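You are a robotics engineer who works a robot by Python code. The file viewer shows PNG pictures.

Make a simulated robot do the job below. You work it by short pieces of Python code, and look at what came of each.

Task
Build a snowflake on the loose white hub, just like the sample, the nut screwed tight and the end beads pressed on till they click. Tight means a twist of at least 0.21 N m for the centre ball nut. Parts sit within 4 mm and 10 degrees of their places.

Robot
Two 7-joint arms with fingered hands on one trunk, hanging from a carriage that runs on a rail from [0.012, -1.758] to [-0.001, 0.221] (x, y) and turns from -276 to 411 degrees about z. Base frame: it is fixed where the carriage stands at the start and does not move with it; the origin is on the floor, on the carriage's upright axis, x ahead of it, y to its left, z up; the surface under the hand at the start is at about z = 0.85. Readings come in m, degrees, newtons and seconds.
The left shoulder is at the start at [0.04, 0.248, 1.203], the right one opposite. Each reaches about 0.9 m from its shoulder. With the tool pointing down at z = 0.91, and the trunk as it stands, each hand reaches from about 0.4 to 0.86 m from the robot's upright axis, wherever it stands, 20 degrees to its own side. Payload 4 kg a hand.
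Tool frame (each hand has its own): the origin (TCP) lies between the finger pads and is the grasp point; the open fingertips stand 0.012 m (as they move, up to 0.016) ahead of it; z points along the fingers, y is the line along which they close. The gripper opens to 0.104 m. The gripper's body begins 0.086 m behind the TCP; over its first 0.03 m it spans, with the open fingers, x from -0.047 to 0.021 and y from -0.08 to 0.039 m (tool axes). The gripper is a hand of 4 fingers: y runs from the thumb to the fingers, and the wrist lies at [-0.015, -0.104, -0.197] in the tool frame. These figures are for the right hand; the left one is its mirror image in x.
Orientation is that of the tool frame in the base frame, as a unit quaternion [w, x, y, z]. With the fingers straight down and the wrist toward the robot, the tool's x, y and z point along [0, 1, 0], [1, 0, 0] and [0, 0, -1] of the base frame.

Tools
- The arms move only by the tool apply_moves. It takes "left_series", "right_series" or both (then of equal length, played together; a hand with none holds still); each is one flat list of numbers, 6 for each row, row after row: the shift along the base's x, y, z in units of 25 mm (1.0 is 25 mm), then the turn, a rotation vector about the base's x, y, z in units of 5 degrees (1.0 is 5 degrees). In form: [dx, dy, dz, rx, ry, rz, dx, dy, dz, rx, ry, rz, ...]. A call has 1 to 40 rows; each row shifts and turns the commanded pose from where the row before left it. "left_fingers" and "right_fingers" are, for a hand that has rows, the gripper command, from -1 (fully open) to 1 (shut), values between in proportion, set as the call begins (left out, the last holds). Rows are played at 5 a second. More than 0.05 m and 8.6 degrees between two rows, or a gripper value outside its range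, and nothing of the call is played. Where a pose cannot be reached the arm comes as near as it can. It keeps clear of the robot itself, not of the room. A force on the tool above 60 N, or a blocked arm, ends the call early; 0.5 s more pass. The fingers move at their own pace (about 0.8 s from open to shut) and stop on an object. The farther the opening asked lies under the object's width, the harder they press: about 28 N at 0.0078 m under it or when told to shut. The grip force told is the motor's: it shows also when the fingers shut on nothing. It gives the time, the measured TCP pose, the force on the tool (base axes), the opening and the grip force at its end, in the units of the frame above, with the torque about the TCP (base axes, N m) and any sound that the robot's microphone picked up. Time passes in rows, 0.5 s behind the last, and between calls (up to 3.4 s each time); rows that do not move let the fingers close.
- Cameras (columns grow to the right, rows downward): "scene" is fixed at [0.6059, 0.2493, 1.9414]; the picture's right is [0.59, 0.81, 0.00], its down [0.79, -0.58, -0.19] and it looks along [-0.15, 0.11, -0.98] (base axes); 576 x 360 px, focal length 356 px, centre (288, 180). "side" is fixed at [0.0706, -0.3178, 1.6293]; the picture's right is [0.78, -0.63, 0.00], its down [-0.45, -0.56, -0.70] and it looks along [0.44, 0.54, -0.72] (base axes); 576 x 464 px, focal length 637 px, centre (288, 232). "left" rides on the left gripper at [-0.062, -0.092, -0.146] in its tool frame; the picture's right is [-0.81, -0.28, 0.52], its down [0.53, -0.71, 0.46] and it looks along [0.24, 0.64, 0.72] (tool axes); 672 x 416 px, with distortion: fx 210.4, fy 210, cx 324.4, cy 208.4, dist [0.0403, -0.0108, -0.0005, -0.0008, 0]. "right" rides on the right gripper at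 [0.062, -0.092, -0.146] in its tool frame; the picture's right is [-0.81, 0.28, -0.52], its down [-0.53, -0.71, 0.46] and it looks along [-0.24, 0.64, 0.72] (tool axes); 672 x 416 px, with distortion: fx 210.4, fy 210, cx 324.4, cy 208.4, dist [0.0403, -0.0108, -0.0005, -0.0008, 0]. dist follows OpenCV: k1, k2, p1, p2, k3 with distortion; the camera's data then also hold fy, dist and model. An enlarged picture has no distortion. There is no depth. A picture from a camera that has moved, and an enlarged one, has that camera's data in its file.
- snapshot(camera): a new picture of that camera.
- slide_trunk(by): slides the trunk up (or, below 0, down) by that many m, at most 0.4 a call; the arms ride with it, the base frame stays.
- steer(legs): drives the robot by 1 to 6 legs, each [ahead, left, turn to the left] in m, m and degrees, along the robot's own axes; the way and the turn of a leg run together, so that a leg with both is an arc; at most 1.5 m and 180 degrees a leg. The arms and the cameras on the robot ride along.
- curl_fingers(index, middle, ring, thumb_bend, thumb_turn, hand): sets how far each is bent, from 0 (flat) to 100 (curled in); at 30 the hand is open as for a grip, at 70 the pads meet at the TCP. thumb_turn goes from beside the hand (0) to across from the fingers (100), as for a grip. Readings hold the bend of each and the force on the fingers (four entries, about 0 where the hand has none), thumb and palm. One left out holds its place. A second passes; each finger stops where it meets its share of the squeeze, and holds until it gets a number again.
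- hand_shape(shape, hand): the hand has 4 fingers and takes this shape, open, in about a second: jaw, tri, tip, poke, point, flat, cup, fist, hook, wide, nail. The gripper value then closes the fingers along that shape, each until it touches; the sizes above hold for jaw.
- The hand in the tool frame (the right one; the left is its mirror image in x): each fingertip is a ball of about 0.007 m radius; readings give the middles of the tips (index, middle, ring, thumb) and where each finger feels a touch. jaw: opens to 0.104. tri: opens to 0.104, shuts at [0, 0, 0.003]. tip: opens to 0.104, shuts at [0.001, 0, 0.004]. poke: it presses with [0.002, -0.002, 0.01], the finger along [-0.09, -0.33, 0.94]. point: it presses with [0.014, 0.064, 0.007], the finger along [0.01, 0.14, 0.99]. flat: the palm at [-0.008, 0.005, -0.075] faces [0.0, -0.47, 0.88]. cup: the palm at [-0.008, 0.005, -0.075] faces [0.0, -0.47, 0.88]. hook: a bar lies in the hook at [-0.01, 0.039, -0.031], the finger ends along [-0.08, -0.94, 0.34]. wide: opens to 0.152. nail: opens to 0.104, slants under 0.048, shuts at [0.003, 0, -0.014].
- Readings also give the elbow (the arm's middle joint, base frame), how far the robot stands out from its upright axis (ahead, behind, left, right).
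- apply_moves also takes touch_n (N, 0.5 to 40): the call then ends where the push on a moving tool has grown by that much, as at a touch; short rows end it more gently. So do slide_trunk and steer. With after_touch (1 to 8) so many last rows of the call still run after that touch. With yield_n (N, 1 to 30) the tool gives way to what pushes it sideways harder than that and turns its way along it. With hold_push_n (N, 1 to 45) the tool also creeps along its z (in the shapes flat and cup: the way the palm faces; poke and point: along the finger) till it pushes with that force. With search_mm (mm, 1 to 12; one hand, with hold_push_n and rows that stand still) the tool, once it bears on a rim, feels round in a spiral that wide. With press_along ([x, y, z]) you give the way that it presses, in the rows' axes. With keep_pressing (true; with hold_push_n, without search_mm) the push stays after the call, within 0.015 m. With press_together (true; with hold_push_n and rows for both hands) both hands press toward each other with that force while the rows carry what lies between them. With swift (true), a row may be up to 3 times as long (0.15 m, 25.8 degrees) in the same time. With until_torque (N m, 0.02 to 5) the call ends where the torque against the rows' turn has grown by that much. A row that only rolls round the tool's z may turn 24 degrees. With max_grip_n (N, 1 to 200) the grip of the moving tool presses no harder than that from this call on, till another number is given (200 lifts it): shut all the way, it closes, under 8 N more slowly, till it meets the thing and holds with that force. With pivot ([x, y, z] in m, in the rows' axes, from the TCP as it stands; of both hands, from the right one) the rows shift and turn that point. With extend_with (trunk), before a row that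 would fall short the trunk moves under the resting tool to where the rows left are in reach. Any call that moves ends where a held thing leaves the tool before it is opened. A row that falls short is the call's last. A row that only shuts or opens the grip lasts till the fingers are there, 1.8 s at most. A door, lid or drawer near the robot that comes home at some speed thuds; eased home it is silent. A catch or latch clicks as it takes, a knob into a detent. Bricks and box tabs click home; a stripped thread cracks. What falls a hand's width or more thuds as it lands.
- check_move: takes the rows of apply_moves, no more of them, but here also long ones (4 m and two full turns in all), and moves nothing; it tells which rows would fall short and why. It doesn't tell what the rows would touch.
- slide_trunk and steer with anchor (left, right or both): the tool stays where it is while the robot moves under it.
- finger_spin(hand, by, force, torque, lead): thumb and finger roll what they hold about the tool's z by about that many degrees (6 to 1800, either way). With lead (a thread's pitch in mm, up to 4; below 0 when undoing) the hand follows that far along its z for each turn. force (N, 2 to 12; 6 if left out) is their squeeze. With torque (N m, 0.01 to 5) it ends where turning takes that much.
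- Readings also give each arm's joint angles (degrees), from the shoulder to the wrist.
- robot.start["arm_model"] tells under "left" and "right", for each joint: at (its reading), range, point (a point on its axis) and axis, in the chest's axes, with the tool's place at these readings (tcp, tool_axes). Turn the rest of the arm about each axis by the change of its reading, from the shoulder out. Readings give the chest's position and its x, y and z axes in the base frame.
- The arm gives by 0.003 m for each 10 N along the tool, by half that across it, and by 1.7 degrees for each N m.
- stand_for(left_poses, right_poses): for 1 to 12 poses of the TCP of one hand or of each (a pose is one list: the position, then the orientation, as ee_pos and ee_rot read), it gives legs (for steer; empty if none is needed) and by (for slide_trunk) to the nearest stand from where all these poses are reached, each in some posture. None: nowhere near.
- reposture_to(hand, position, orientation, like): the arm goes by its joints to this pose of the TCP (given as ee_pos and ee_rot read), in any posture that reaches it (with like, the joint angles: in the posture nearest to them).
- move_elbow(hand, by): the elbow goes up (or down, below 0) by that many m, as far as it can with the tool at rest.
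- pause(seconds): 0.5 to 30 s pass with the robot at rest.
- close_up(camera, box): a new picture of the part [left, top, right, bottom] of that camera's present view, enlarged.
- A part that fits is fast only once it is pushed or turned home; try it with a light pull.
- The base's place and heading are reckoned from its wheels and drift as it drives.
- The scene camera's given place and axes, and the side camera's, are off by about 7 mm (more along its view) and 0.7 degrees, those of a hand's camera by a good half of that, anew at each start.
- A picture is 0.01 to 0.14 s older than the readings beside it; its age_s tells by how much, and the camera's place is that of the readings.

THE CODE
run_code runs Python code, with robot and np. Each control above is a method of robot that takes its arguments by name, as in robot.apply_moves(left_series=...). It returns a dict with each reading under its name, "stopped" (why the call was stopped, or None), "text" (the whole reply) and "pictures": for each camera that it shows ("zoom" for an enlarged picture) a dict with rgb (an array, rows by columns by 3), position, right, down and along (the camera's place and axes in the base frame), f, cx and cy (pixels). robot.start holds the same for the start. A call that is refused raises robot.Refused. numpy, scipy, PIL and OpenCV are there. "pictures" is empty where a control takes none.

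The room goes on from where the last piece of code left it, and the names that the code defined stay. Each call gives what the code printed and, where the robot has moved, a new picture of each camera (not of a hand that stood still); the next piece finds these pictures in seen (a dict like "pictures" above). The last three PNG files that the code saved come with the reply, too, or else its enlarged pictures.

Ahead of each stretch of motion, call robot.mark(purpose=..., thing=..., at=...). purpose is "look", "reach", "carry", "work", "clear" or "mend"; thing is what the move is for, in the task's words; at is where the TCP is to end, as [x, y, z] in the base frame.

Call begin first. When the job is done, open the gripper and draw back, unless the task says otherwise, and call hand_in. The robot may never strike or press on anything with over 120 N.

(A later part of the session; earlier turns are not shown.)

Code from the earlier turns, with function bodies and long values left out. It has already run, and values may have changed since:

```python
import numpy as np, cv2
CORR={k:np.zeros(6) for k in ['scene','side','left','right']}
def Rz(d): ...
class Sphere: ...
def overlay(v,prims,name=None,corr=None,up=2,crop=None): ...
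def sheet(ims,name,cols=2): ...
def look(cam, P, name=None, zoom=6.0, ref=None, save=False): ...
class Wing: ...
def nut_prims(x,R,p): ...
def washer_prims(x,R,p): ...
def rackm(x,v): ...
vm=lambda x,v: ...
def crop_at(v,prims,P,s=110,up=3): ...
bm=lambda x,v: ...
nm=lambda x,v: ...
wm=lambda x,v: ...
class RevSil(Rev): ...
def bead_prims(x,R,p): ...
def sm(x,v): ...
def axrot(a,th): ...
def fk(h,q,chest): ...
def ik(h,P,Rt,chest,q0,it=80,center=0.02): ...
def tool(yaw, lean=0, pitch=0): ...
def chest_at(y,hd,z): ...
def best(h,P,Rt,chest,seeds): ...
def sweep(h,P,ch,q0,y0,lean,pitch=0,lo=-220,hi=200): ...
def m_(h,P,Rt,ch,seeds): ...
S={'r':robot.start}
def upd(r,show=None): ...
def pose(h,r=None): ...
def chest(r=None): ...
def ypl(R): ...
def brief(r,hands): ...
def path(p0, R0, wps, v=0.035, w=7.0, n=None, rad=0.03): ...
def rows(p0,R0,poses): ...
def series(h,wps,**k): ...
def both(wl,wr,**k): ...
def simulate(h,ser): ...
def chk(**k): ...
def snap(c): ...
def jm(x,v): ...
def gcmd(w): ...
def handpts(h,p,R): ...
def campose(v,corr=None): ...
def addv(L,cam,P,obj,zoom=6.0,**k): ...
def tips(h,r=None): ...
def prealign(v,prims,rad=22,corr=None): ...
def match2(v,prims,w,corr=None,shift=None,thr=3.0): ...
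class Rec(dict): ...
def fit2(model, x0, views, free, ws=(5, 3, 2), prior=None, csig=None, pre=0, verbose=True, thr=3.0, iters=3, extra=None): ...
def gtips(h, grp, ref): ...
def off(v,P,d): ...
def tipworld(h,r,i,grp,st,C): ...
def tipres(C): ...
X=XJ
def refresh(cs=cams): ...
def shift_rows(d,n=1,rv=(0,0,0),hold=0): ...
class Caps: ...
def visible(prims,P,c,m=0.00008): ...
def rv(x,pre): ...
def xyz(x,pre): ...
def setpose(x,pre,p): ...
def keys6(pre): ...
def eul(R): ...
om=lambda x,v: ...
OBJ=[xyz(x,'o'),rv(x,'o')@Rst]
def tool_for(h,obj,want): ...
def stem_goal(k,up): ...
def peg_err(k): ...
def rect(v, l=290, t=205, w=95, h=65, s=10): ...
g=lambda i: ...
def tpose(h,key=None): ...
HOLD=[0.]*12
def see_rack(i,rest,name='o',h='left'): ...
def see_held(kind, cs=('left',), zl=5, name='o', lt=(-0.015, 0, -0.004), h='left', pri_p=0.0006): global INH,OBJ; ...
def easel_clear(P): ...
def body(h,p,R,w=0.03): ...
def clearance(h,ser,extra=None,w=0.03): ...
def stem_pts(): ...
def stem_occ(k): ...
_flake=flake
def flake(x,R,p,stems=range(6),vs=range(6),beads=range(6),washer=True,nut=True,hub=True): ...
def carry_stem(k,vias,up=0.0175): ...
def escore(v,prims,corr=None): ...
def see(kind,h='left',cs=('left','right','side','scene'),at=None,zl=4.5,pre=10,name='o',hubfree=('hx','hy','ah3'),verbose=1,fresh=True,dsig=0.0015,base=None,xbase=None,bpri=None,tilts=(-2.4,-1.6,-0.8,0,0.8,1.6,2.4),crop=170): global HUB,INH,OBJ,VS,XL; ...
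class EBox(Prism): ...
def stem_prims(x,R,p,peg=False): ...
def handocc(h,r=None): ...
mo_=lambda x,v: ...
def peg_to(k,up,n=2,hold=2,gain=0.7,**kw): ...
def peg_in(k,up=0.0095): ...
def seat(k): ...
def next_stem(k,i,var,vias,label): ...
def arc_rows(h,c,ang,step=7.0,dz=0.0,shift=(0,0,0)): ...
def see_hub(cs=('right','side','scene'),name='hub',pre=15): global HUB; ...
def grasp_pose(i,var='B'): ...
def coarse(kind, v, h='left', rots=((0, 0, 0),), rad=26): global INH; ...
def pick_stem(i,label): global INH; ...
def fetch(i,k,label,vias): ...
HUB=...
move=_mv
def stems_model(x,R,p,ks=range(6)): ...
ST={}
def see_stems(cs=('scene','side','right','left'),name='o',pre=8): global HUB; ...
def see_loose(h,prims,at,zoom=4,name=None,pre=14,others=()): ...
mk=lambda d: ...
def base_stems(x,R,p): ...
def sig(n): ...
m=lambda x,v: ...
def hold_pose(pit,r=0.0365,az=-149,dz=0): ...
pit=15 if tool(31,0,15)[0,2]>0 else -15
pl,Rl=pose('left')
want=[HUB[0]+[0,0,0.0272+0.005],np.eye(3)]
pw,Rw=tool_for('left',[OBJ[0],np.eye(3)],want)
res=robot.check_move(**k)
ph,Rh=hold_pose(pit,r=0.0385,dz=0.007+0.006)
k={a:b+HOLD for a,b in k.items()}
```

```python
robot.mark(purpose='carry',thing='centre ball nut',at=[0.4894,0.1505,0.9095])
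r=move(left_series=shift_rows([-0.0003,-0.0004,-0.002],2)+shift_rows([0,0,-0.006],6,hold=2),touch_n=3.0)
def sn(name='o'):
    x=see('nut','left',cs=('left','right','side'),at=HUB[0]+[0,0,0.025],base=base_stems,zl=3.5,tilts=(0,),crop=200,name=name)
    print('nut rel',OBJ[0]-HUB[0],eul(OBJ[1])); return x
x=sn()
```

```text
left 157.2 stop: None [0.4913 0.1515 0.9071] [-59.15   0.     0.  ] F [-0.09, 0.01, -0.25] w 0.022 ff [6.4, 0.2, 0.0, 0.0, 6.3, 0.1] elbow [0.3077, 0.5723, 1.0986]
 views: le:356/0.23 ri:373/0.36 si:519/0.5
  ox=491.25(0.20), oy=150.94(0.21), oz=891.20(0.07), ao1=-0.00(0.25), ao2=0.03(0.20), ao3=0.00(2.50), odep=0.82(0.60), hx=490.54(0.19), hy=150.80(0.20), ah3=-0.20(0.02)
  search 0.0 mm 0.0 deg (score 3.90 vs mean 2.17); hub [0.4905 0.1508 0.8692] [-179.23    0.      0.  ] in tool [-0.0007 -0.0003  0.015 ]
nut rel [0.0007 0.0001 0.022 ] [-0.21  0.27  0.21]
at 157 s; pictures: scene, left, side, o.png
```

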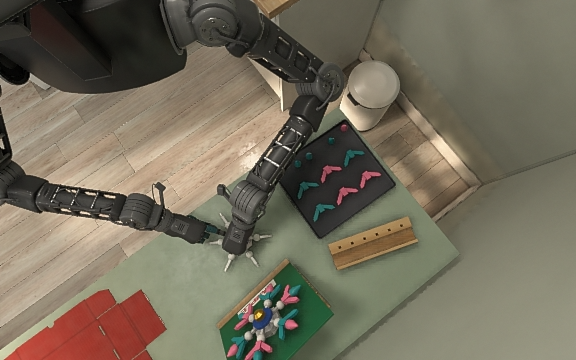

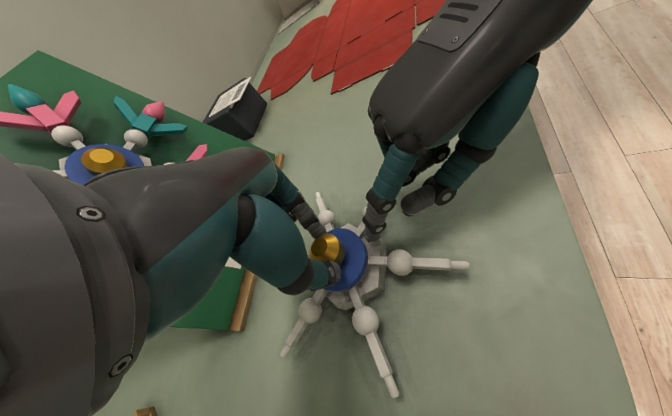

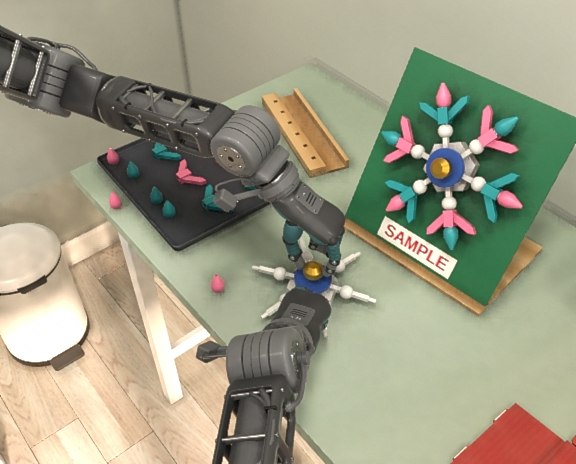

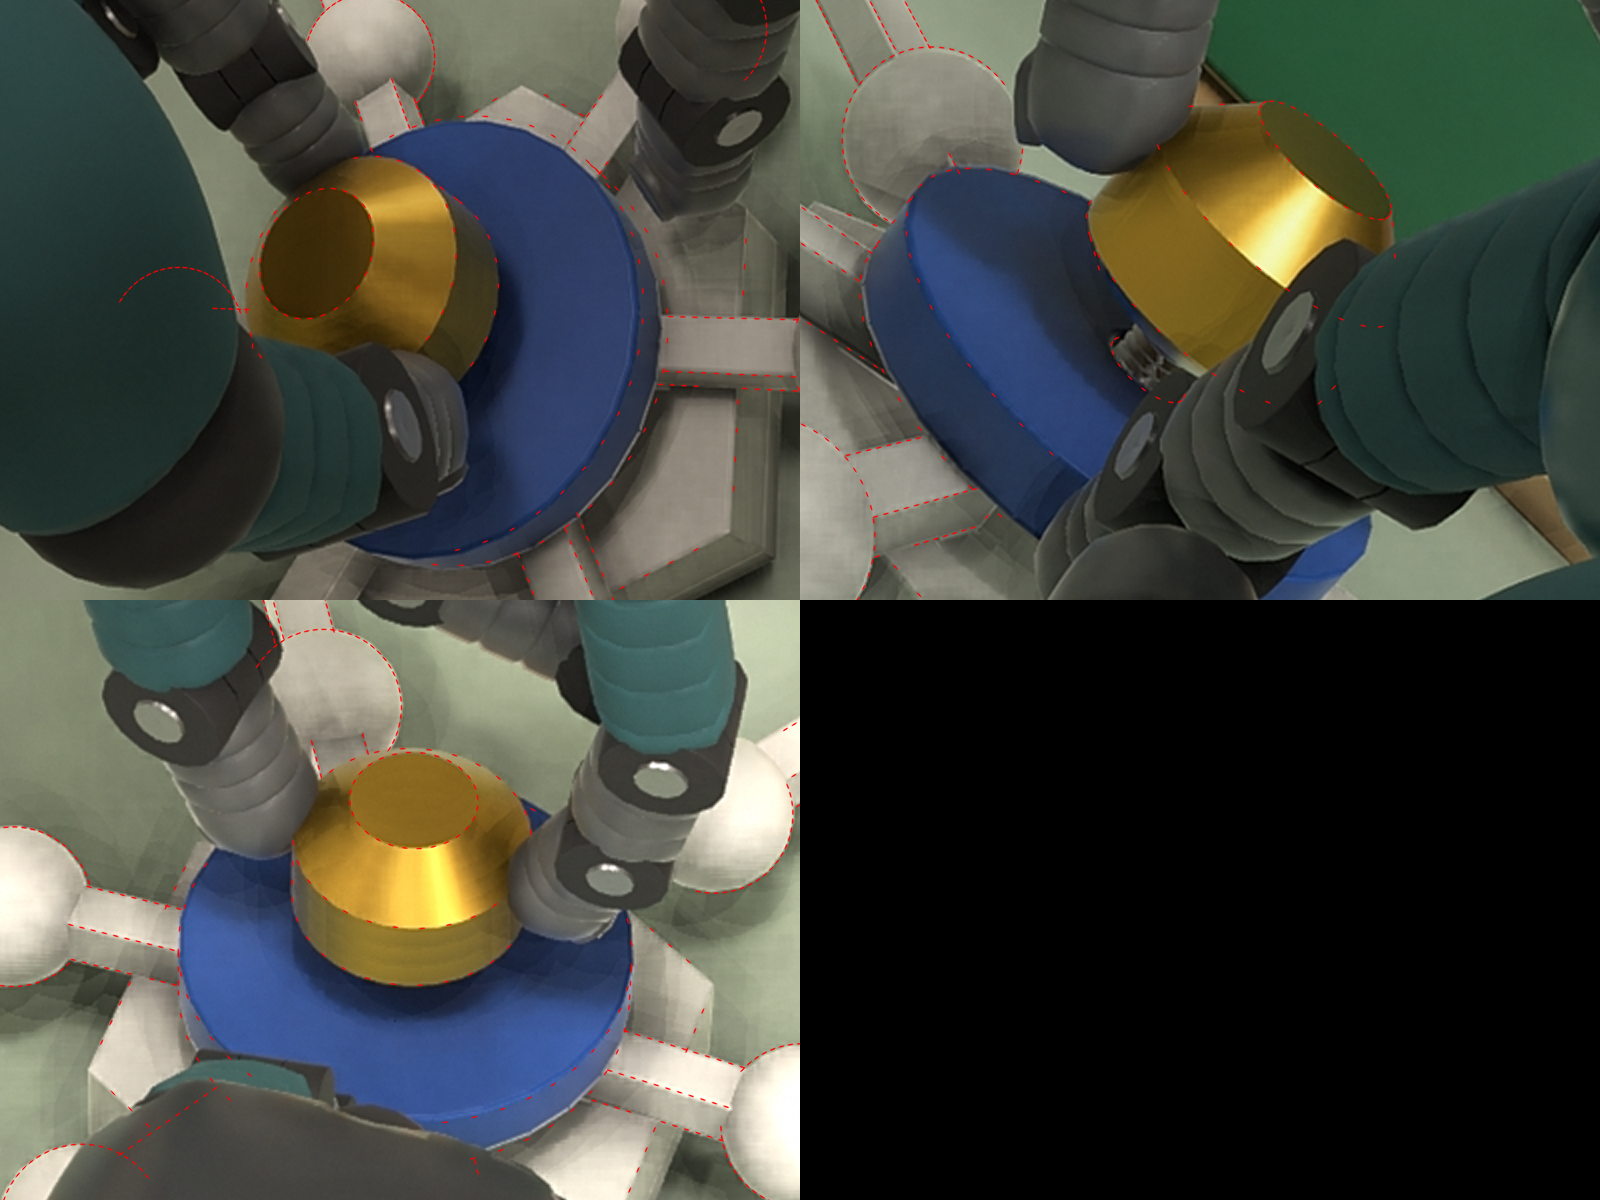

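```python
robot.mark(purpose='carry',thing='centre ball nut',at=[0.4908,0.1514,0.9035])
r=move(left_series=shift_rows([0,0,-0.0056],7,hold=2),touch_n=2.8)
x=sn(None)
def tipview(name='tip'):
    p,R=tpose('right'); t=p+R@np.array(S['r']['right_fingertips'][0]); d=t-HUB[0]
    print('tip r %.4f az %.1f h %.4f'%(np.hypot(d[0],d[1]),np.degrees(np.arctan2(d[1],d[0])),d[2]))
    vs=[look(c,t,zoom=4) for c in('left','right')]
    for v in vs: v['grp']='t'+v['cam']
    sheet([overlay(v,[Sphere(t,0.0062,40)],up=1) for v in vs]+[overlay(v,base_stems(X,HUB[1],HUB[0])+nut_prims(X,OBJ[1],OBJ[0]),up=1) for v in vs],name)
tipview()
```

```text
left 159.2 stop: None [0.4904 0.1508 0.9033] [-59.26   0.     0.  ] F [-0.81, -0.61, 1.73] w 0.0219 ff [6.4, 0.0, 0.1, 0.1, 6.5, 0.0] elbow [0.3099, 0.572, 1.0968]
 views: le:359/0.28 ri:356/0.37 si:516/0.49
  ox=490.39(0.20), oy=149.85(0.21), oz=887.17(0.08), ao1=-0.29(0.26), ao2=0.05(0.21), ao3=0.00(2.50), odep=0.58(0.60), hx=490.07(0.19), hy=149.68(0.20), ah3=-0.01(0.02)
  search -0.4 mm 0.0 deg (score 3.83 vs mean 2.27); hub [0.4901 0.1497 0.8692] [-179.24    0.      0.  ] in tool [-0.0006 -0.0008  0.0151]
nut rel [0.0003 0.0002 0.018 ] [-0.2   0.16 -0.1 ]
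tip r 0.0378 az -150.8 h 0.0154
at 159 s; pictures: scene, left, side, tip.png
```

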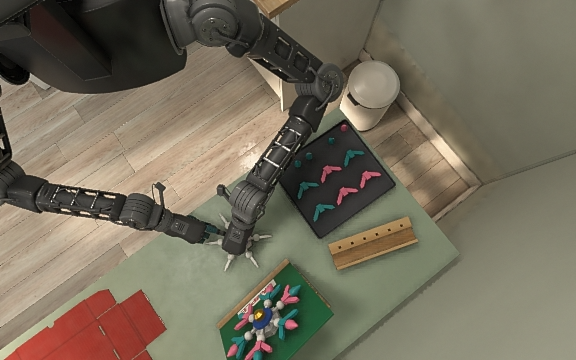

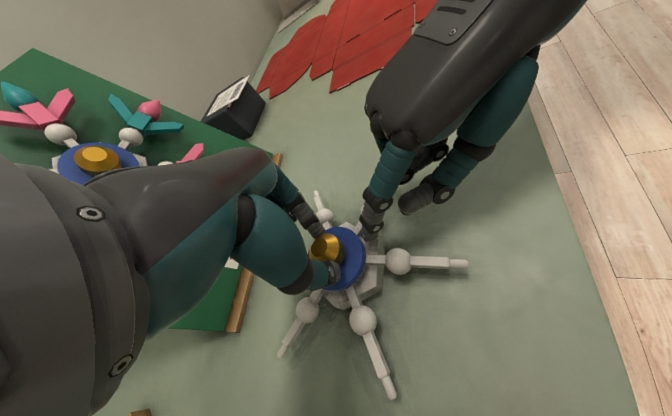

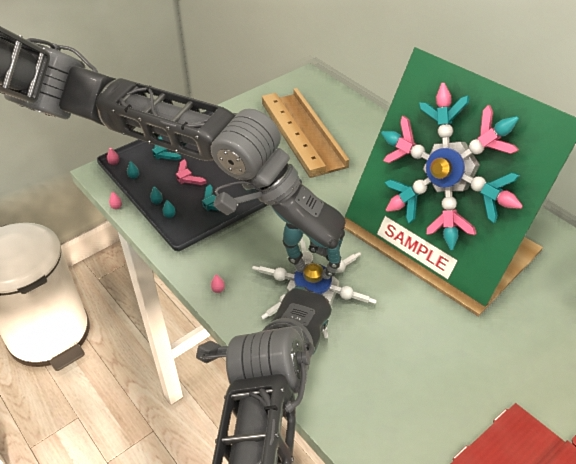

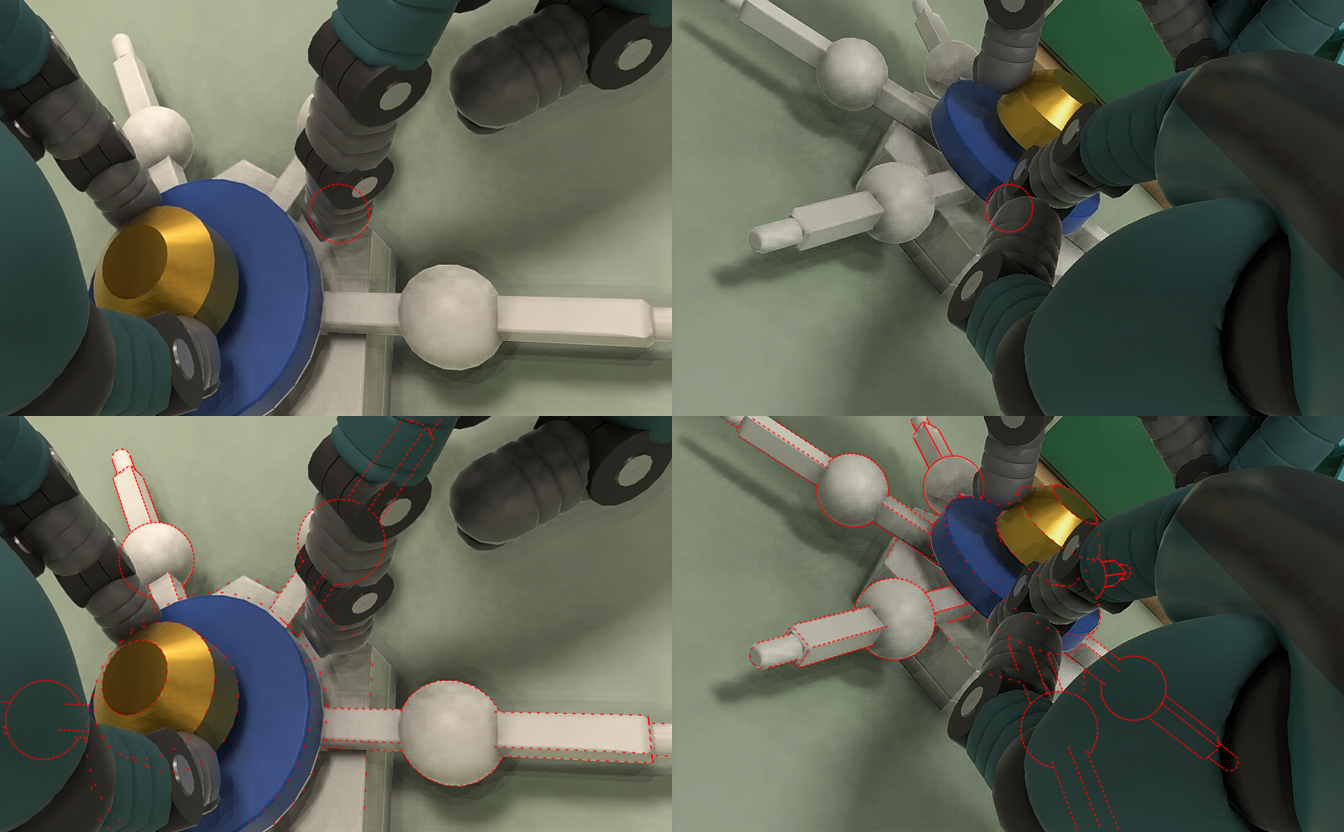

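```python
p,R=tpose('right'); t=p+R@np.array(S['r']['right_fingertips'][0])
az=np.radians(-149.2); goal=HUB[0]+0.0368*np.array([np.cos(az),np.sin(az),0])+[0,0,0.0062]
d=goal-t; print(d)
robot.mark(purpose='work',thing='hub',at=list(pose('right')[0]+d))
r=move(right_series=shift_rows([d[0],d[1],d[2]+0.003],2)+shift_rows([0,0,-0.005],4),touch_n=3.0)
r=move(right_series=[0.]*6*6,hold_push_n=20,press_along=[0,0,-1],keep_pressing=True,show=('left','right'))
print(r['right_fingertips'],r.get('right_touch'),r['right_bend'])
x=sn(None); tipview()
```

```text
[ 0.0014 -0.0004 -0.0092]
right 160.8 stop: None [0.4143 0.0876 0.8567] [ 31.02  -0.04 -15.33] F [-0.9, -0.8, 1.3] w 0.0001 ff [1.0, 0.0, 0.1, 0.1, 0.0, 0.1] elbow [0.0299, -0.2355, 1.0787]
left 162.5 stop: None [0.4915 0.1497 0.9037] [-59.15   0.14   0.08] F [1.37, 1.26, 2.1] w 0.0212 ff [6.1, 0.0, 0.0, 0.1, 6.5, 0.1] elbow [0.3099, 0.572, 1.0968]
right 162.5 stop: None [0.4173 0.0886 0.8491] [ 31.21   0.32 -17.92] F [-3.17, -2.23, 11.49] w 0.0001 ff [17.2, 0.0, 0.0, 0.0, 0.0, 0.1] elbow [0.0225, -0.2329, 1.0748]
[[0.0146, 0.0684, -0.003], [-0.0107, -0.0072, -0.0576], [-0.0251, -0.0091, -0.0623], [0.0178, 0.0301, -0.0267]] [[0.0143, 0.0672, 0.0007], None, None, None] [24.0, 100.0, 100.0, 98.0, 87.0]
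 views: le:346/0.32 ri:339/0.39 si:561/0.48
  ox=492.37(0.20), oy=150.46(0.21), oz=887.27(0.07), ao1=-0.04(0.25), ao2=-0.15(0.20), ao3=-0.00(2.50), odep=0.39(0.61), hx=492.10(0.19), hy=150.23(0.20), ah3=-0.67(0.02)
  search 0.6 mm 0.0 deg (score 3.75 vs mean 2.10); hub [0.4921 0.1502 0.8692] [-179.91    0.      0.  ] in tool [ 0.0002 -0.0009  0.016 ]
nut rel [0.0003 0.0002 0.018 ] [-0.08 -0.07  0.07]
tip r 0.0308 az -147.6 h 0.0045
at 163 s; pictures: scene, right, side, tip.png
```

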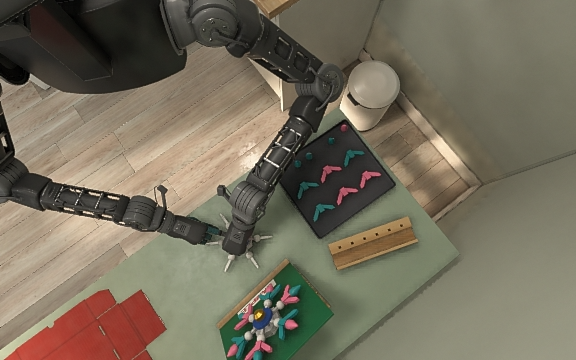

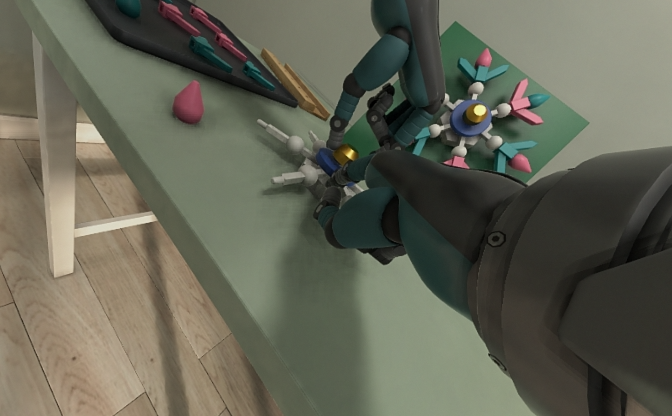

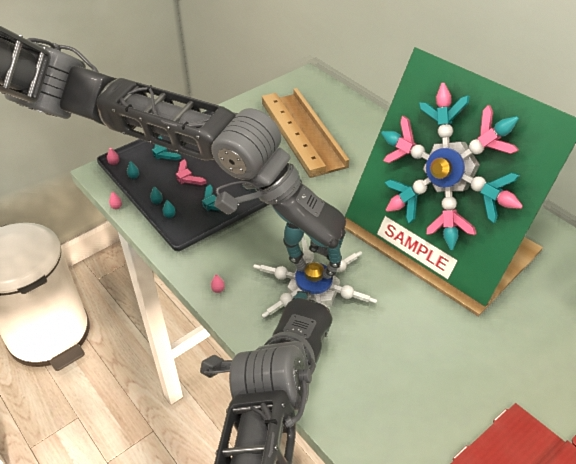

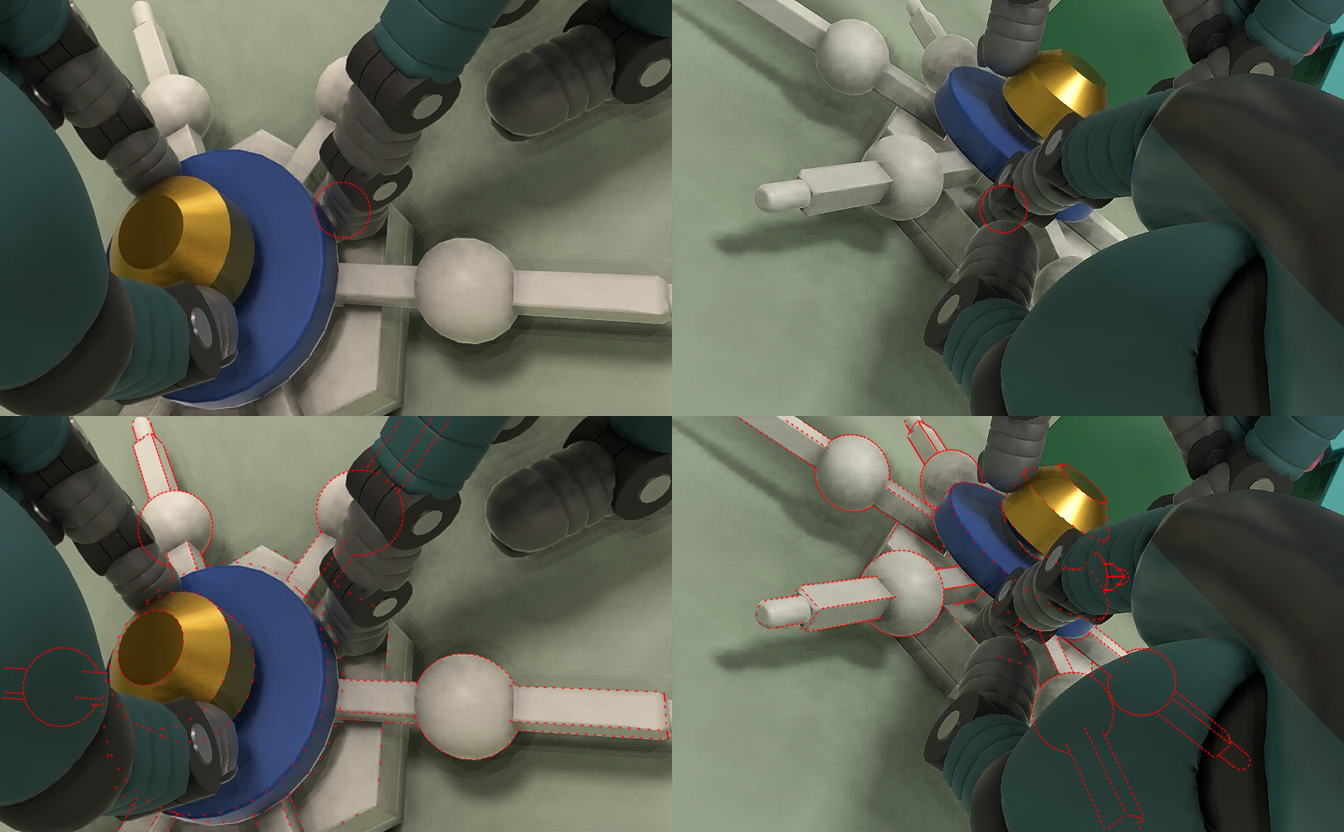

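```python
az=np.radians(-149.9); q=HUB[0]+0.031*np.array([np.cos(az),np.sin(az),0])+[0,0,0.006]
vs=[look(c,q,zoom=6) for c in('left','right')]
sheet([cv2.resize(v['rgb'][100:316,200:470],None,fx=3,fy=3,interpolation=cv2.INTER_CUBIC) for v in vs],'tipz')
x=dict(X); setpose(x,'h',HUB[0]); H0=HUB[1]; setpose(x,'o',HUB[0]+[0,0,0.0075])
occ=handocc('left')+handocc('right')
def wmodel(x,v):
    y=dict(x); y.update(ST)
    return _flake(y,H0,HUB[0],[],[],[],False,False)[:1]+stems_model(y,H0,HUB[0])+washer_prims(x,rv(x,'o'),xyz(x,'o'))+nut_prims(x,OBJ[1],OBJ[0])+occ
x,_=fit2(wmodel,x,VS,['ox','oy','oz','ao1','ao2'],ws=(4,3,2))
print(xyz(x,'o')-HUB[0])
r=robot.pause(0.5) if False else None
```

```text
views: le:365/0.32 ri:358/0.4 si:608/0.49
  ox=492.87(0.06), oy=150.92(0.05), oz=876.52(0.07), ao1=0.23(0.18), ao2=0.46(0.15)
[0.0008 0.0007 0.0073]
at 163 s; pictures: tipz.png
```

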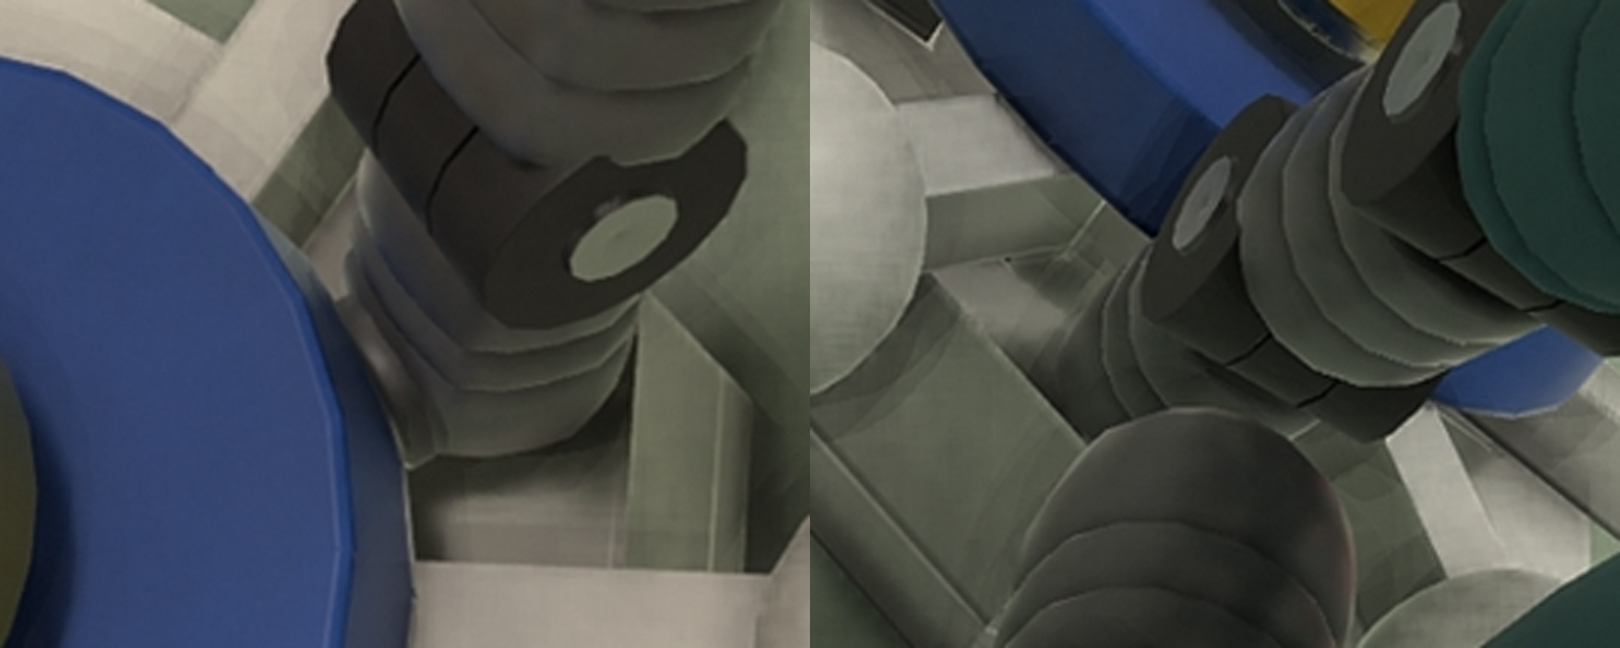

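```python
robot.mark(purpose='work',thing='centre ball nut',at=[0.4915,0.1497,0.9022])
r=robot.finger_spin(hand='left',by=360,force=6,torque=0.24,lead=1.5); upd(r)
print(r['text'])
x=sn('o')
```

```text
t: 186.9
left_ee_pos: [0.4927, 0.1497, 0.8998]
left_ee_rot: [-0.001, 0.964, 0.266, 0.001]
left_force: [1.2, 0.0, 0.0]
left_moment: [-0.04, -0.01, 0.01]
left_width: 0.0293
left_gripper_force: 0.0
left_shape: tip
left_bend: [56.0, 95.0, 98.0, 58.0, 100.0]
left_finger forces: [0.1, 0.1, 0.1, 0.0, 0.0, 0.0]
left_fingertips: [[0.0, 0.0236, 0.0058], [0.0079, -0.0037, -0.0511], [0.0253, -0.0051, -0.0592], [0.001, -0.0246, 0.0019]]
left_joint angles: [15.2, 45.8, -39.8, 115.0, 36.8, -57.5, 12.8]
left_elbow: [0.3106, 0.5704, 1.0974]
right_ee_pos: [0.4212, 0.0908, 0.8513]
right_ee_rot: [0.075, 0.484, 0.86, 0.143]
right_force: [0.9, -0.6, 22.2]
right_still pressing with: 20
right_moment: [0.92, -0.9, -0.01]
right_width: 0.0001
right_gripper_force: 0.1
right_shape: point
right_bend: [29.0, 100.0, 100.0, 98.0, 87.0]
right_finger forces: [21.4, 0.0, 0.1, 0.0, 0.0, 0.0]
right_fingertips: [[0.0141, 0.0614, -0.0003], [-0.0107, -0.0072, -0.0576], [-0.0251, -0.0091, -0.0623], [0.0178, 0.0301, -0.0267]]
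right_touch: [[0.0142, 0.0607, 0.003], -, -, -]
right_joint angles: [31.4, 29.1, -75.1, 100.7, 18.1, -29.4, 24.8]
right_elbow: [0.0237, -0.2305, 1.0762]
trunk travel left (down, up): [-0.444, 0.319]
robot x, y, heading: [-0.0019, 0.1981, -24.3]
stands out: [0.522, 0.094, 0.55, 0.451]
chest position: [0.0007, 0.1986, 1.3235]
chest axes: [[0.9084, -0.4182, 0.0011], [0.4182, 0.9084, 0.0004], [-0.0012, 0.0001, 1.0]]
fingers rolled: 359.0
strokes: 12
 views: le:227/0.55 ri:159/0.48 si:276/0.73
  ox=490.45(0.22), oy=144.41(0.23), oz=885.52(0.09), ao1=0.01(0.35), ao2=0.15(0.26), ao3=-0.00(2.50), odep=-0.13(0.60), hx=490.97(0.20), hy=146.89(0.20), ah3=-0.32(0.03)
  search -1.4 mm 0.0 deg (score 1.83 vs mean 1.50); hub [0.491  0.1469 0.8692] [179.77   0.     0.  ] in tool [-0.0002 -0.0001  0.0138]
nut rel [-0.0005 -0.0025  0.0163] [-0.65  0.36 -0.23]
at 187 s; pictures: scene, right, left, side, o.png
```

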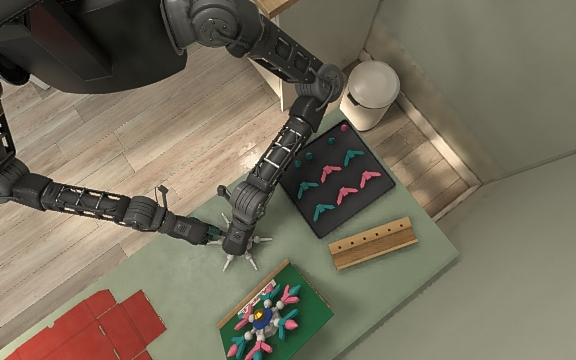

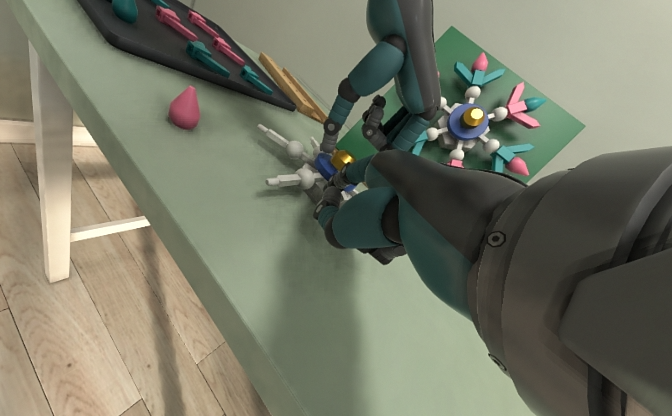

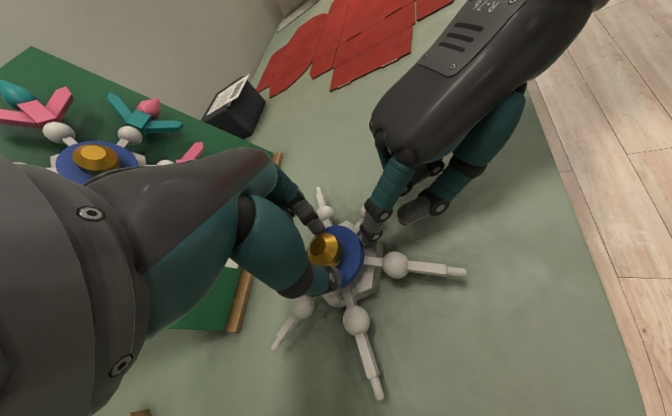

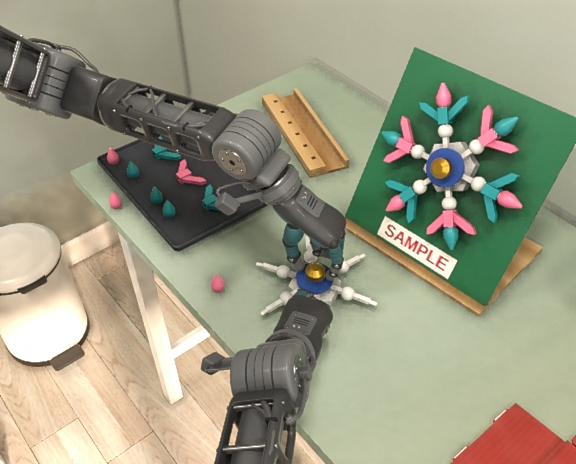

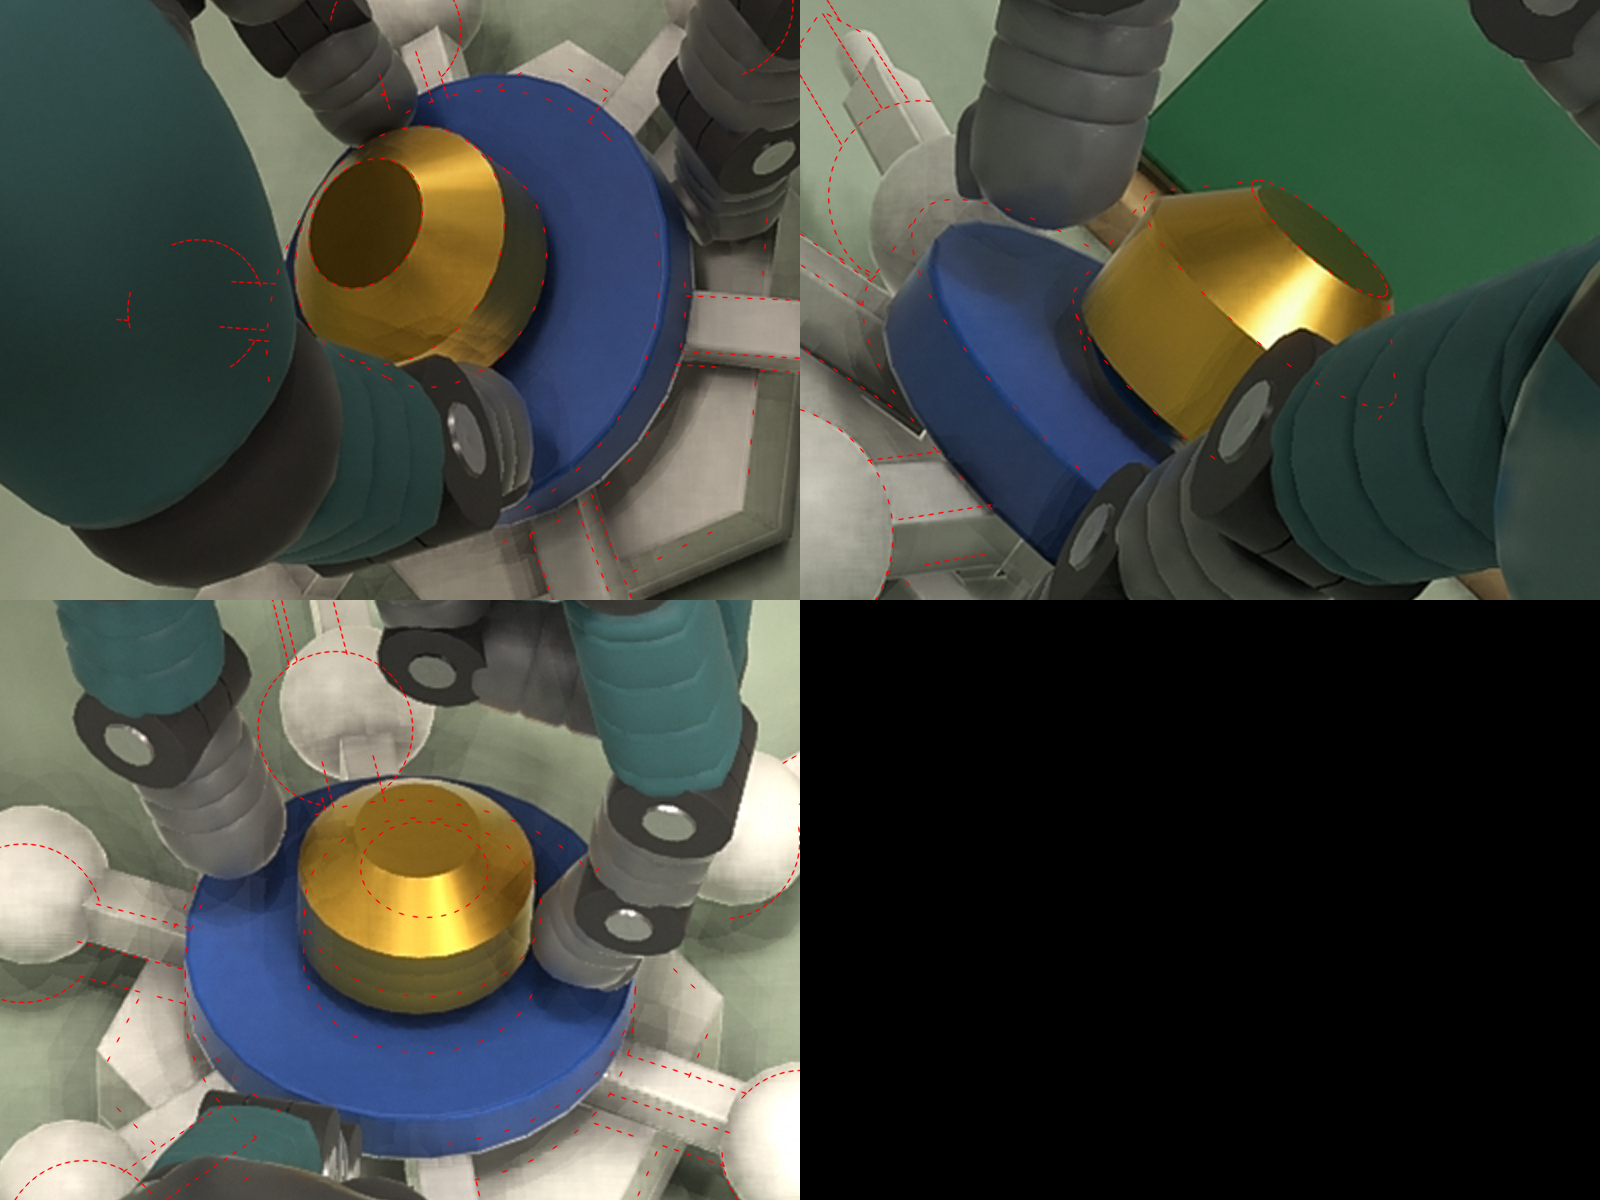

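```python
def see_all(cs=('scene','side','left','right'),name='o',nz=0.017,tilt=True,pre=14,yaws=(0,),zo=None,stemfree=True):
    # hub (6 dof) + stems + washer + nut
    global HUB,OBJ,XA,VS
    refresh(cs); VS=[look(c,HUB[0],zoom=(zo or {}).get(c,4.5 if c in('scene','side') else 2.8)) for c in cs]; occ=handocc('left')+handocc('right')
    cs_={}
    for v in VS:
        v['grp']='t'+v['cam']; CORR.pop(v['grp'],None); cs_[v['grp']]=np.array([.0008]*3+[.003]*3) if v['cam'] in('left','right') else np.array([.00015]*3+[.0001]*3)
    H0=Rz(eul(HUB[1])[0])
    def m(x,v):
        R=rv(x,'h')@H0; p=xyz(x,'h')
        return _flake(x,R,p,[],[],[],False,False)[:1]+stems_model(x,R,p)+washer_prims(x,R,p+R@[x['wox'],x['woy'],x['woz']])+nut_prims(x,R,p+R@[x['nox'],x['noy'],x['noz']])+occ
    x=dict(X); x.update(ST); setpose(x,'h',[HUB[0][0],HUB[0][1],0.8692]); x.update(wox=0.,woy=0.,woz=0.0073,nox=0.,noy=0.,noz=nz)
    best=None
    for a in yaws:
        y=dict(x); y['ah3']=float(a)
        y,c_=fit2(m,y,VS,['hx','hy','ah3']+(['hz','ah1','ah2'] if tilt else []),ws=(12,8,5,3),pre=pre,csig=cs_,verbose=0)
        old=dict(CORR); CORR.update(c_); s=sum(escore(v,m(y,v))[0] for v in VS); CORR.clear(); CORR.update(old)
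        if best is None or s>best[0]: best=(s,y,c_)
    _,x,c_=best; CORR.update(c_)
    fr=['hx','hy','ah3']+(['hz','ah1','ah2'] if tilt else [])+['wox','woy','woz','nox','noy','noz']+(list(ST) if stemfree else [])
    x,c_=fit2(m,x,VS,fr,ws=(6,4,3,2),csig=cs_,prior={k:(0.0003,0.001) for k in ST if k[0]=='u'},verbose=0); CORR.update(c_)
    HUB=[xyz(x,'h'),rv(x,'h')@H0]; XA=x
    if stemfree: ST.update({k:x[k] for k in ST})
    OBJ=[HUB[0]+HUB[1]@[x['nox'],x['noy'],x['noz']],HUB[1]]
    print('  hub',HUB[0],eul(HUB[1]),'normal',HUB[1][:,2],'\n  washer',np.round([x[k]*1000 for k in('wox','woy','woz')],2),'nut',np.round([x[k]*1000 for k in('nox','noy','noz')],2),
          '\n  yaw',np.round([x['ay%d'%k] for k in range(6)],1),'droop',np.round([x['ap%d'%k] for k in range(6)],1),'lift mm',np.round([x['u%d'%k]*1000 for k in range(6)],1))
    if name: sheet([overlay(v,m(x,v),up=1) for v in VS],name)
HUB=[np.array([0.4935,0.1505,0.8692]),Rz(-179.9)]
see_all(yaws=(0,-3,-6))
```

```text
hub [0.4934 0.1492 0.87  ] [176.59   0.13  -0.45] normal [-0.0027 -0.0077  1.    ] 
  washer [-0.04 -0.2   7.45] nut [-0.31 -0.19 16.31] 
  yaw [ 0.1  0.8 -0.1 -0.1  0.6  0.8] droop [3.  2.8 2.  2.2 3.1 2.5] lift mm [ 0.5  1.   0.3 -0.5  0.3 -0.1]
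at 187 s; pictures: o.png
```

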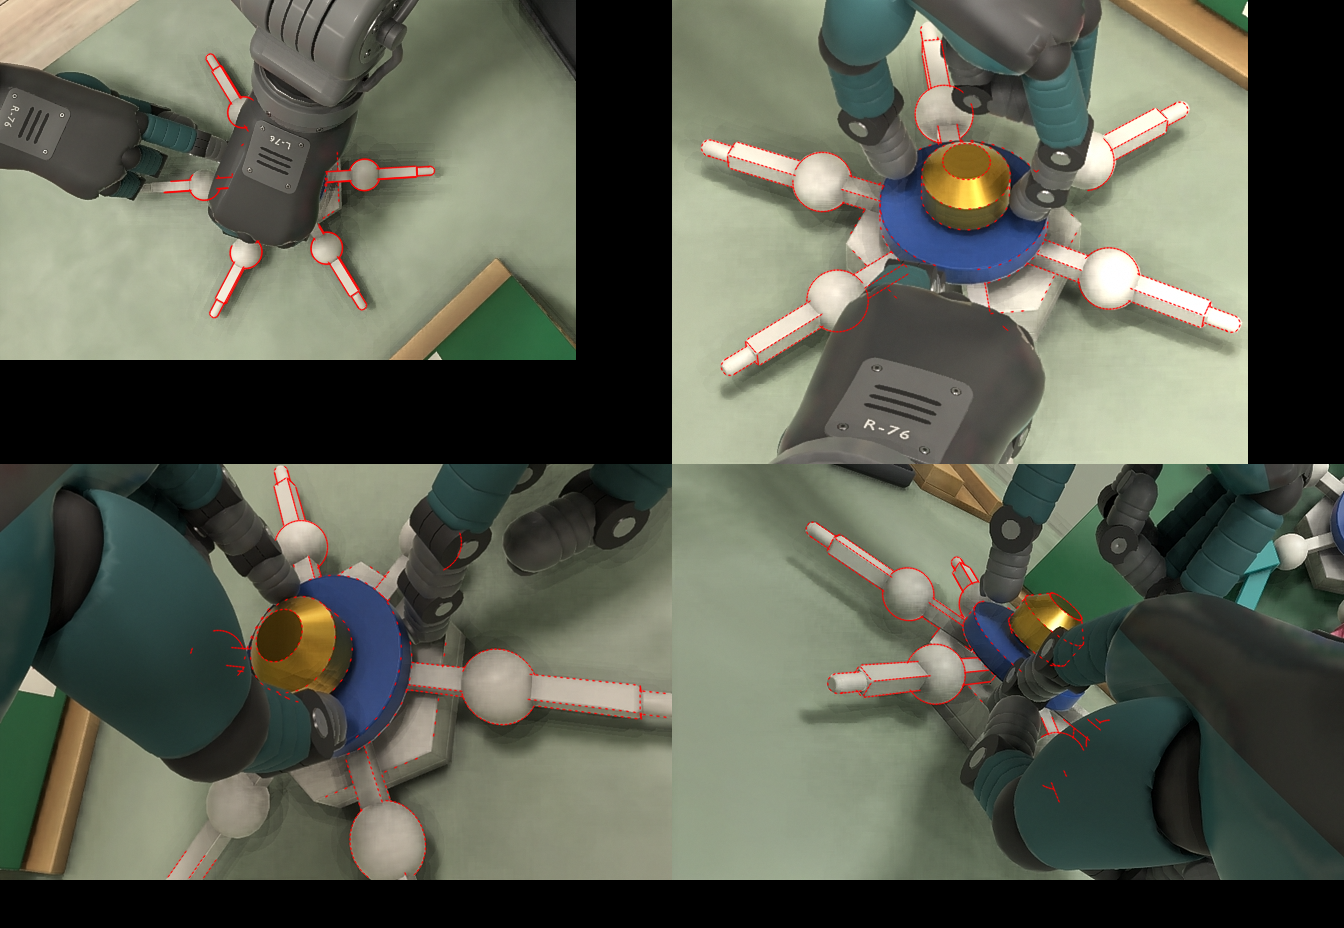

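```python
robot.mark(purpose='work',thing='centre ball nut',at=[0.4927,0.1497,0.8988])
r=robot.finger_spin(hand='left',by=720,force=7,torque=0.27,lead=0.8); upd(r)
print(r['text'])
see_all(yaws=(0,-4,-8),nz=0.0155)
```

```text
t: 267.6
left_ee_pos: [0.4814, 0.1446, 0.9029]
left_ee_rot: [0.004, 0.906, 0.424, -0.003]
left_force: [0.4, -0.1, -0.5]
left_moment: [-0.01, 0.04, -0.01]
left_width: 0.0451
left_gripper_force: 0.1
left_shape: tip
left_bend: [52.0, 93.0, 95.0, 53.0, 100.0]
left_finger forces: [0.1, 0.1, 0.0, 0.1, 0.1, 0.2]
left_fingertips: [[-0.0002, 0.0285, 0.004], [0.0085, -0.0039, -0.0458], [0.0249, -0.007, -0.0557], [0.0004, -0.0312, 0.0029]]
left_joint angles: [9.7, 38.9, -37.3, 119.2, 17.4, -67.6, 34.1]
left_elbow: [0.2779, 0.5508, 1.0692]
right_ee_pos: [0.4202, 0.0891, 0.8497]
right_ee_rot: [0.074, 0.487, 0.859, 0.141]
right_force: [1.5, -0.4, 19.7]
right_still pressing with: 20
right_moment: [0.95, -0.87, -0.05]
right_width: 0.0961
right_gripper_force: 0.1
right_shape: point
right_bend: [29.0, 100.0, 100.0, 98.0, 87.0]
right_finger forces: [19.4, 0.1, 0.0, 0.1, 0.0, 0.0]
right_fingertips: [[0.0142, 0.0622, -0.0001], [-0.0107, -0.0072, -0.0576], [-0.0251, -0.0091, -0.0623], [0.0178, 0.0301, -0.0267]]
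right_touch: [[0.0182, 0.0683, 0.0027], -, -, -]
right_joint angles: [31.3, 29.1, -75.1, 100.6, 18.1, -29.4, 24.9]
right_elbow: [0.0237, -0.2305, 1.0762]
trunk travel left (down, up): [-0.445, 0.318]
robot x, y, heading: [-0.0019, 0.1981, -24.3]
stands out: [0.511, 0.094, 0.518, 0.451]
chest position: [-0.0005, 0.1979, 1.3229]
chest axes: [[0.9084, -0.4182, 0.0012], [0.4182, 0.9084, 0.0004], [-0.0012, 0.0002, 1.0]]
fingers rolled: 717.0
strokes: 22
stopped: it turns too hard, or the strokes slip, at about 0.02 N m
  hub [0.5002 0.1536 0.8693] [179.28  -0.27  -0.09] normal [ 0.0047 -0.0016  1.    ] 
  washer [0.52 0.01 7.04] nut [ 0.1  -0.   15.01] 
  yaw [-0.2  0.7 -2.1 -2.   1.   1.7] droop [ 0.7  0.4  3.   6.  -0.5  0. ] lift mm [ 0.4  0.7 -1.9  0.3  0.1 -0.1]
at 268 s; pictures: scene, right, left, side, o.png
```

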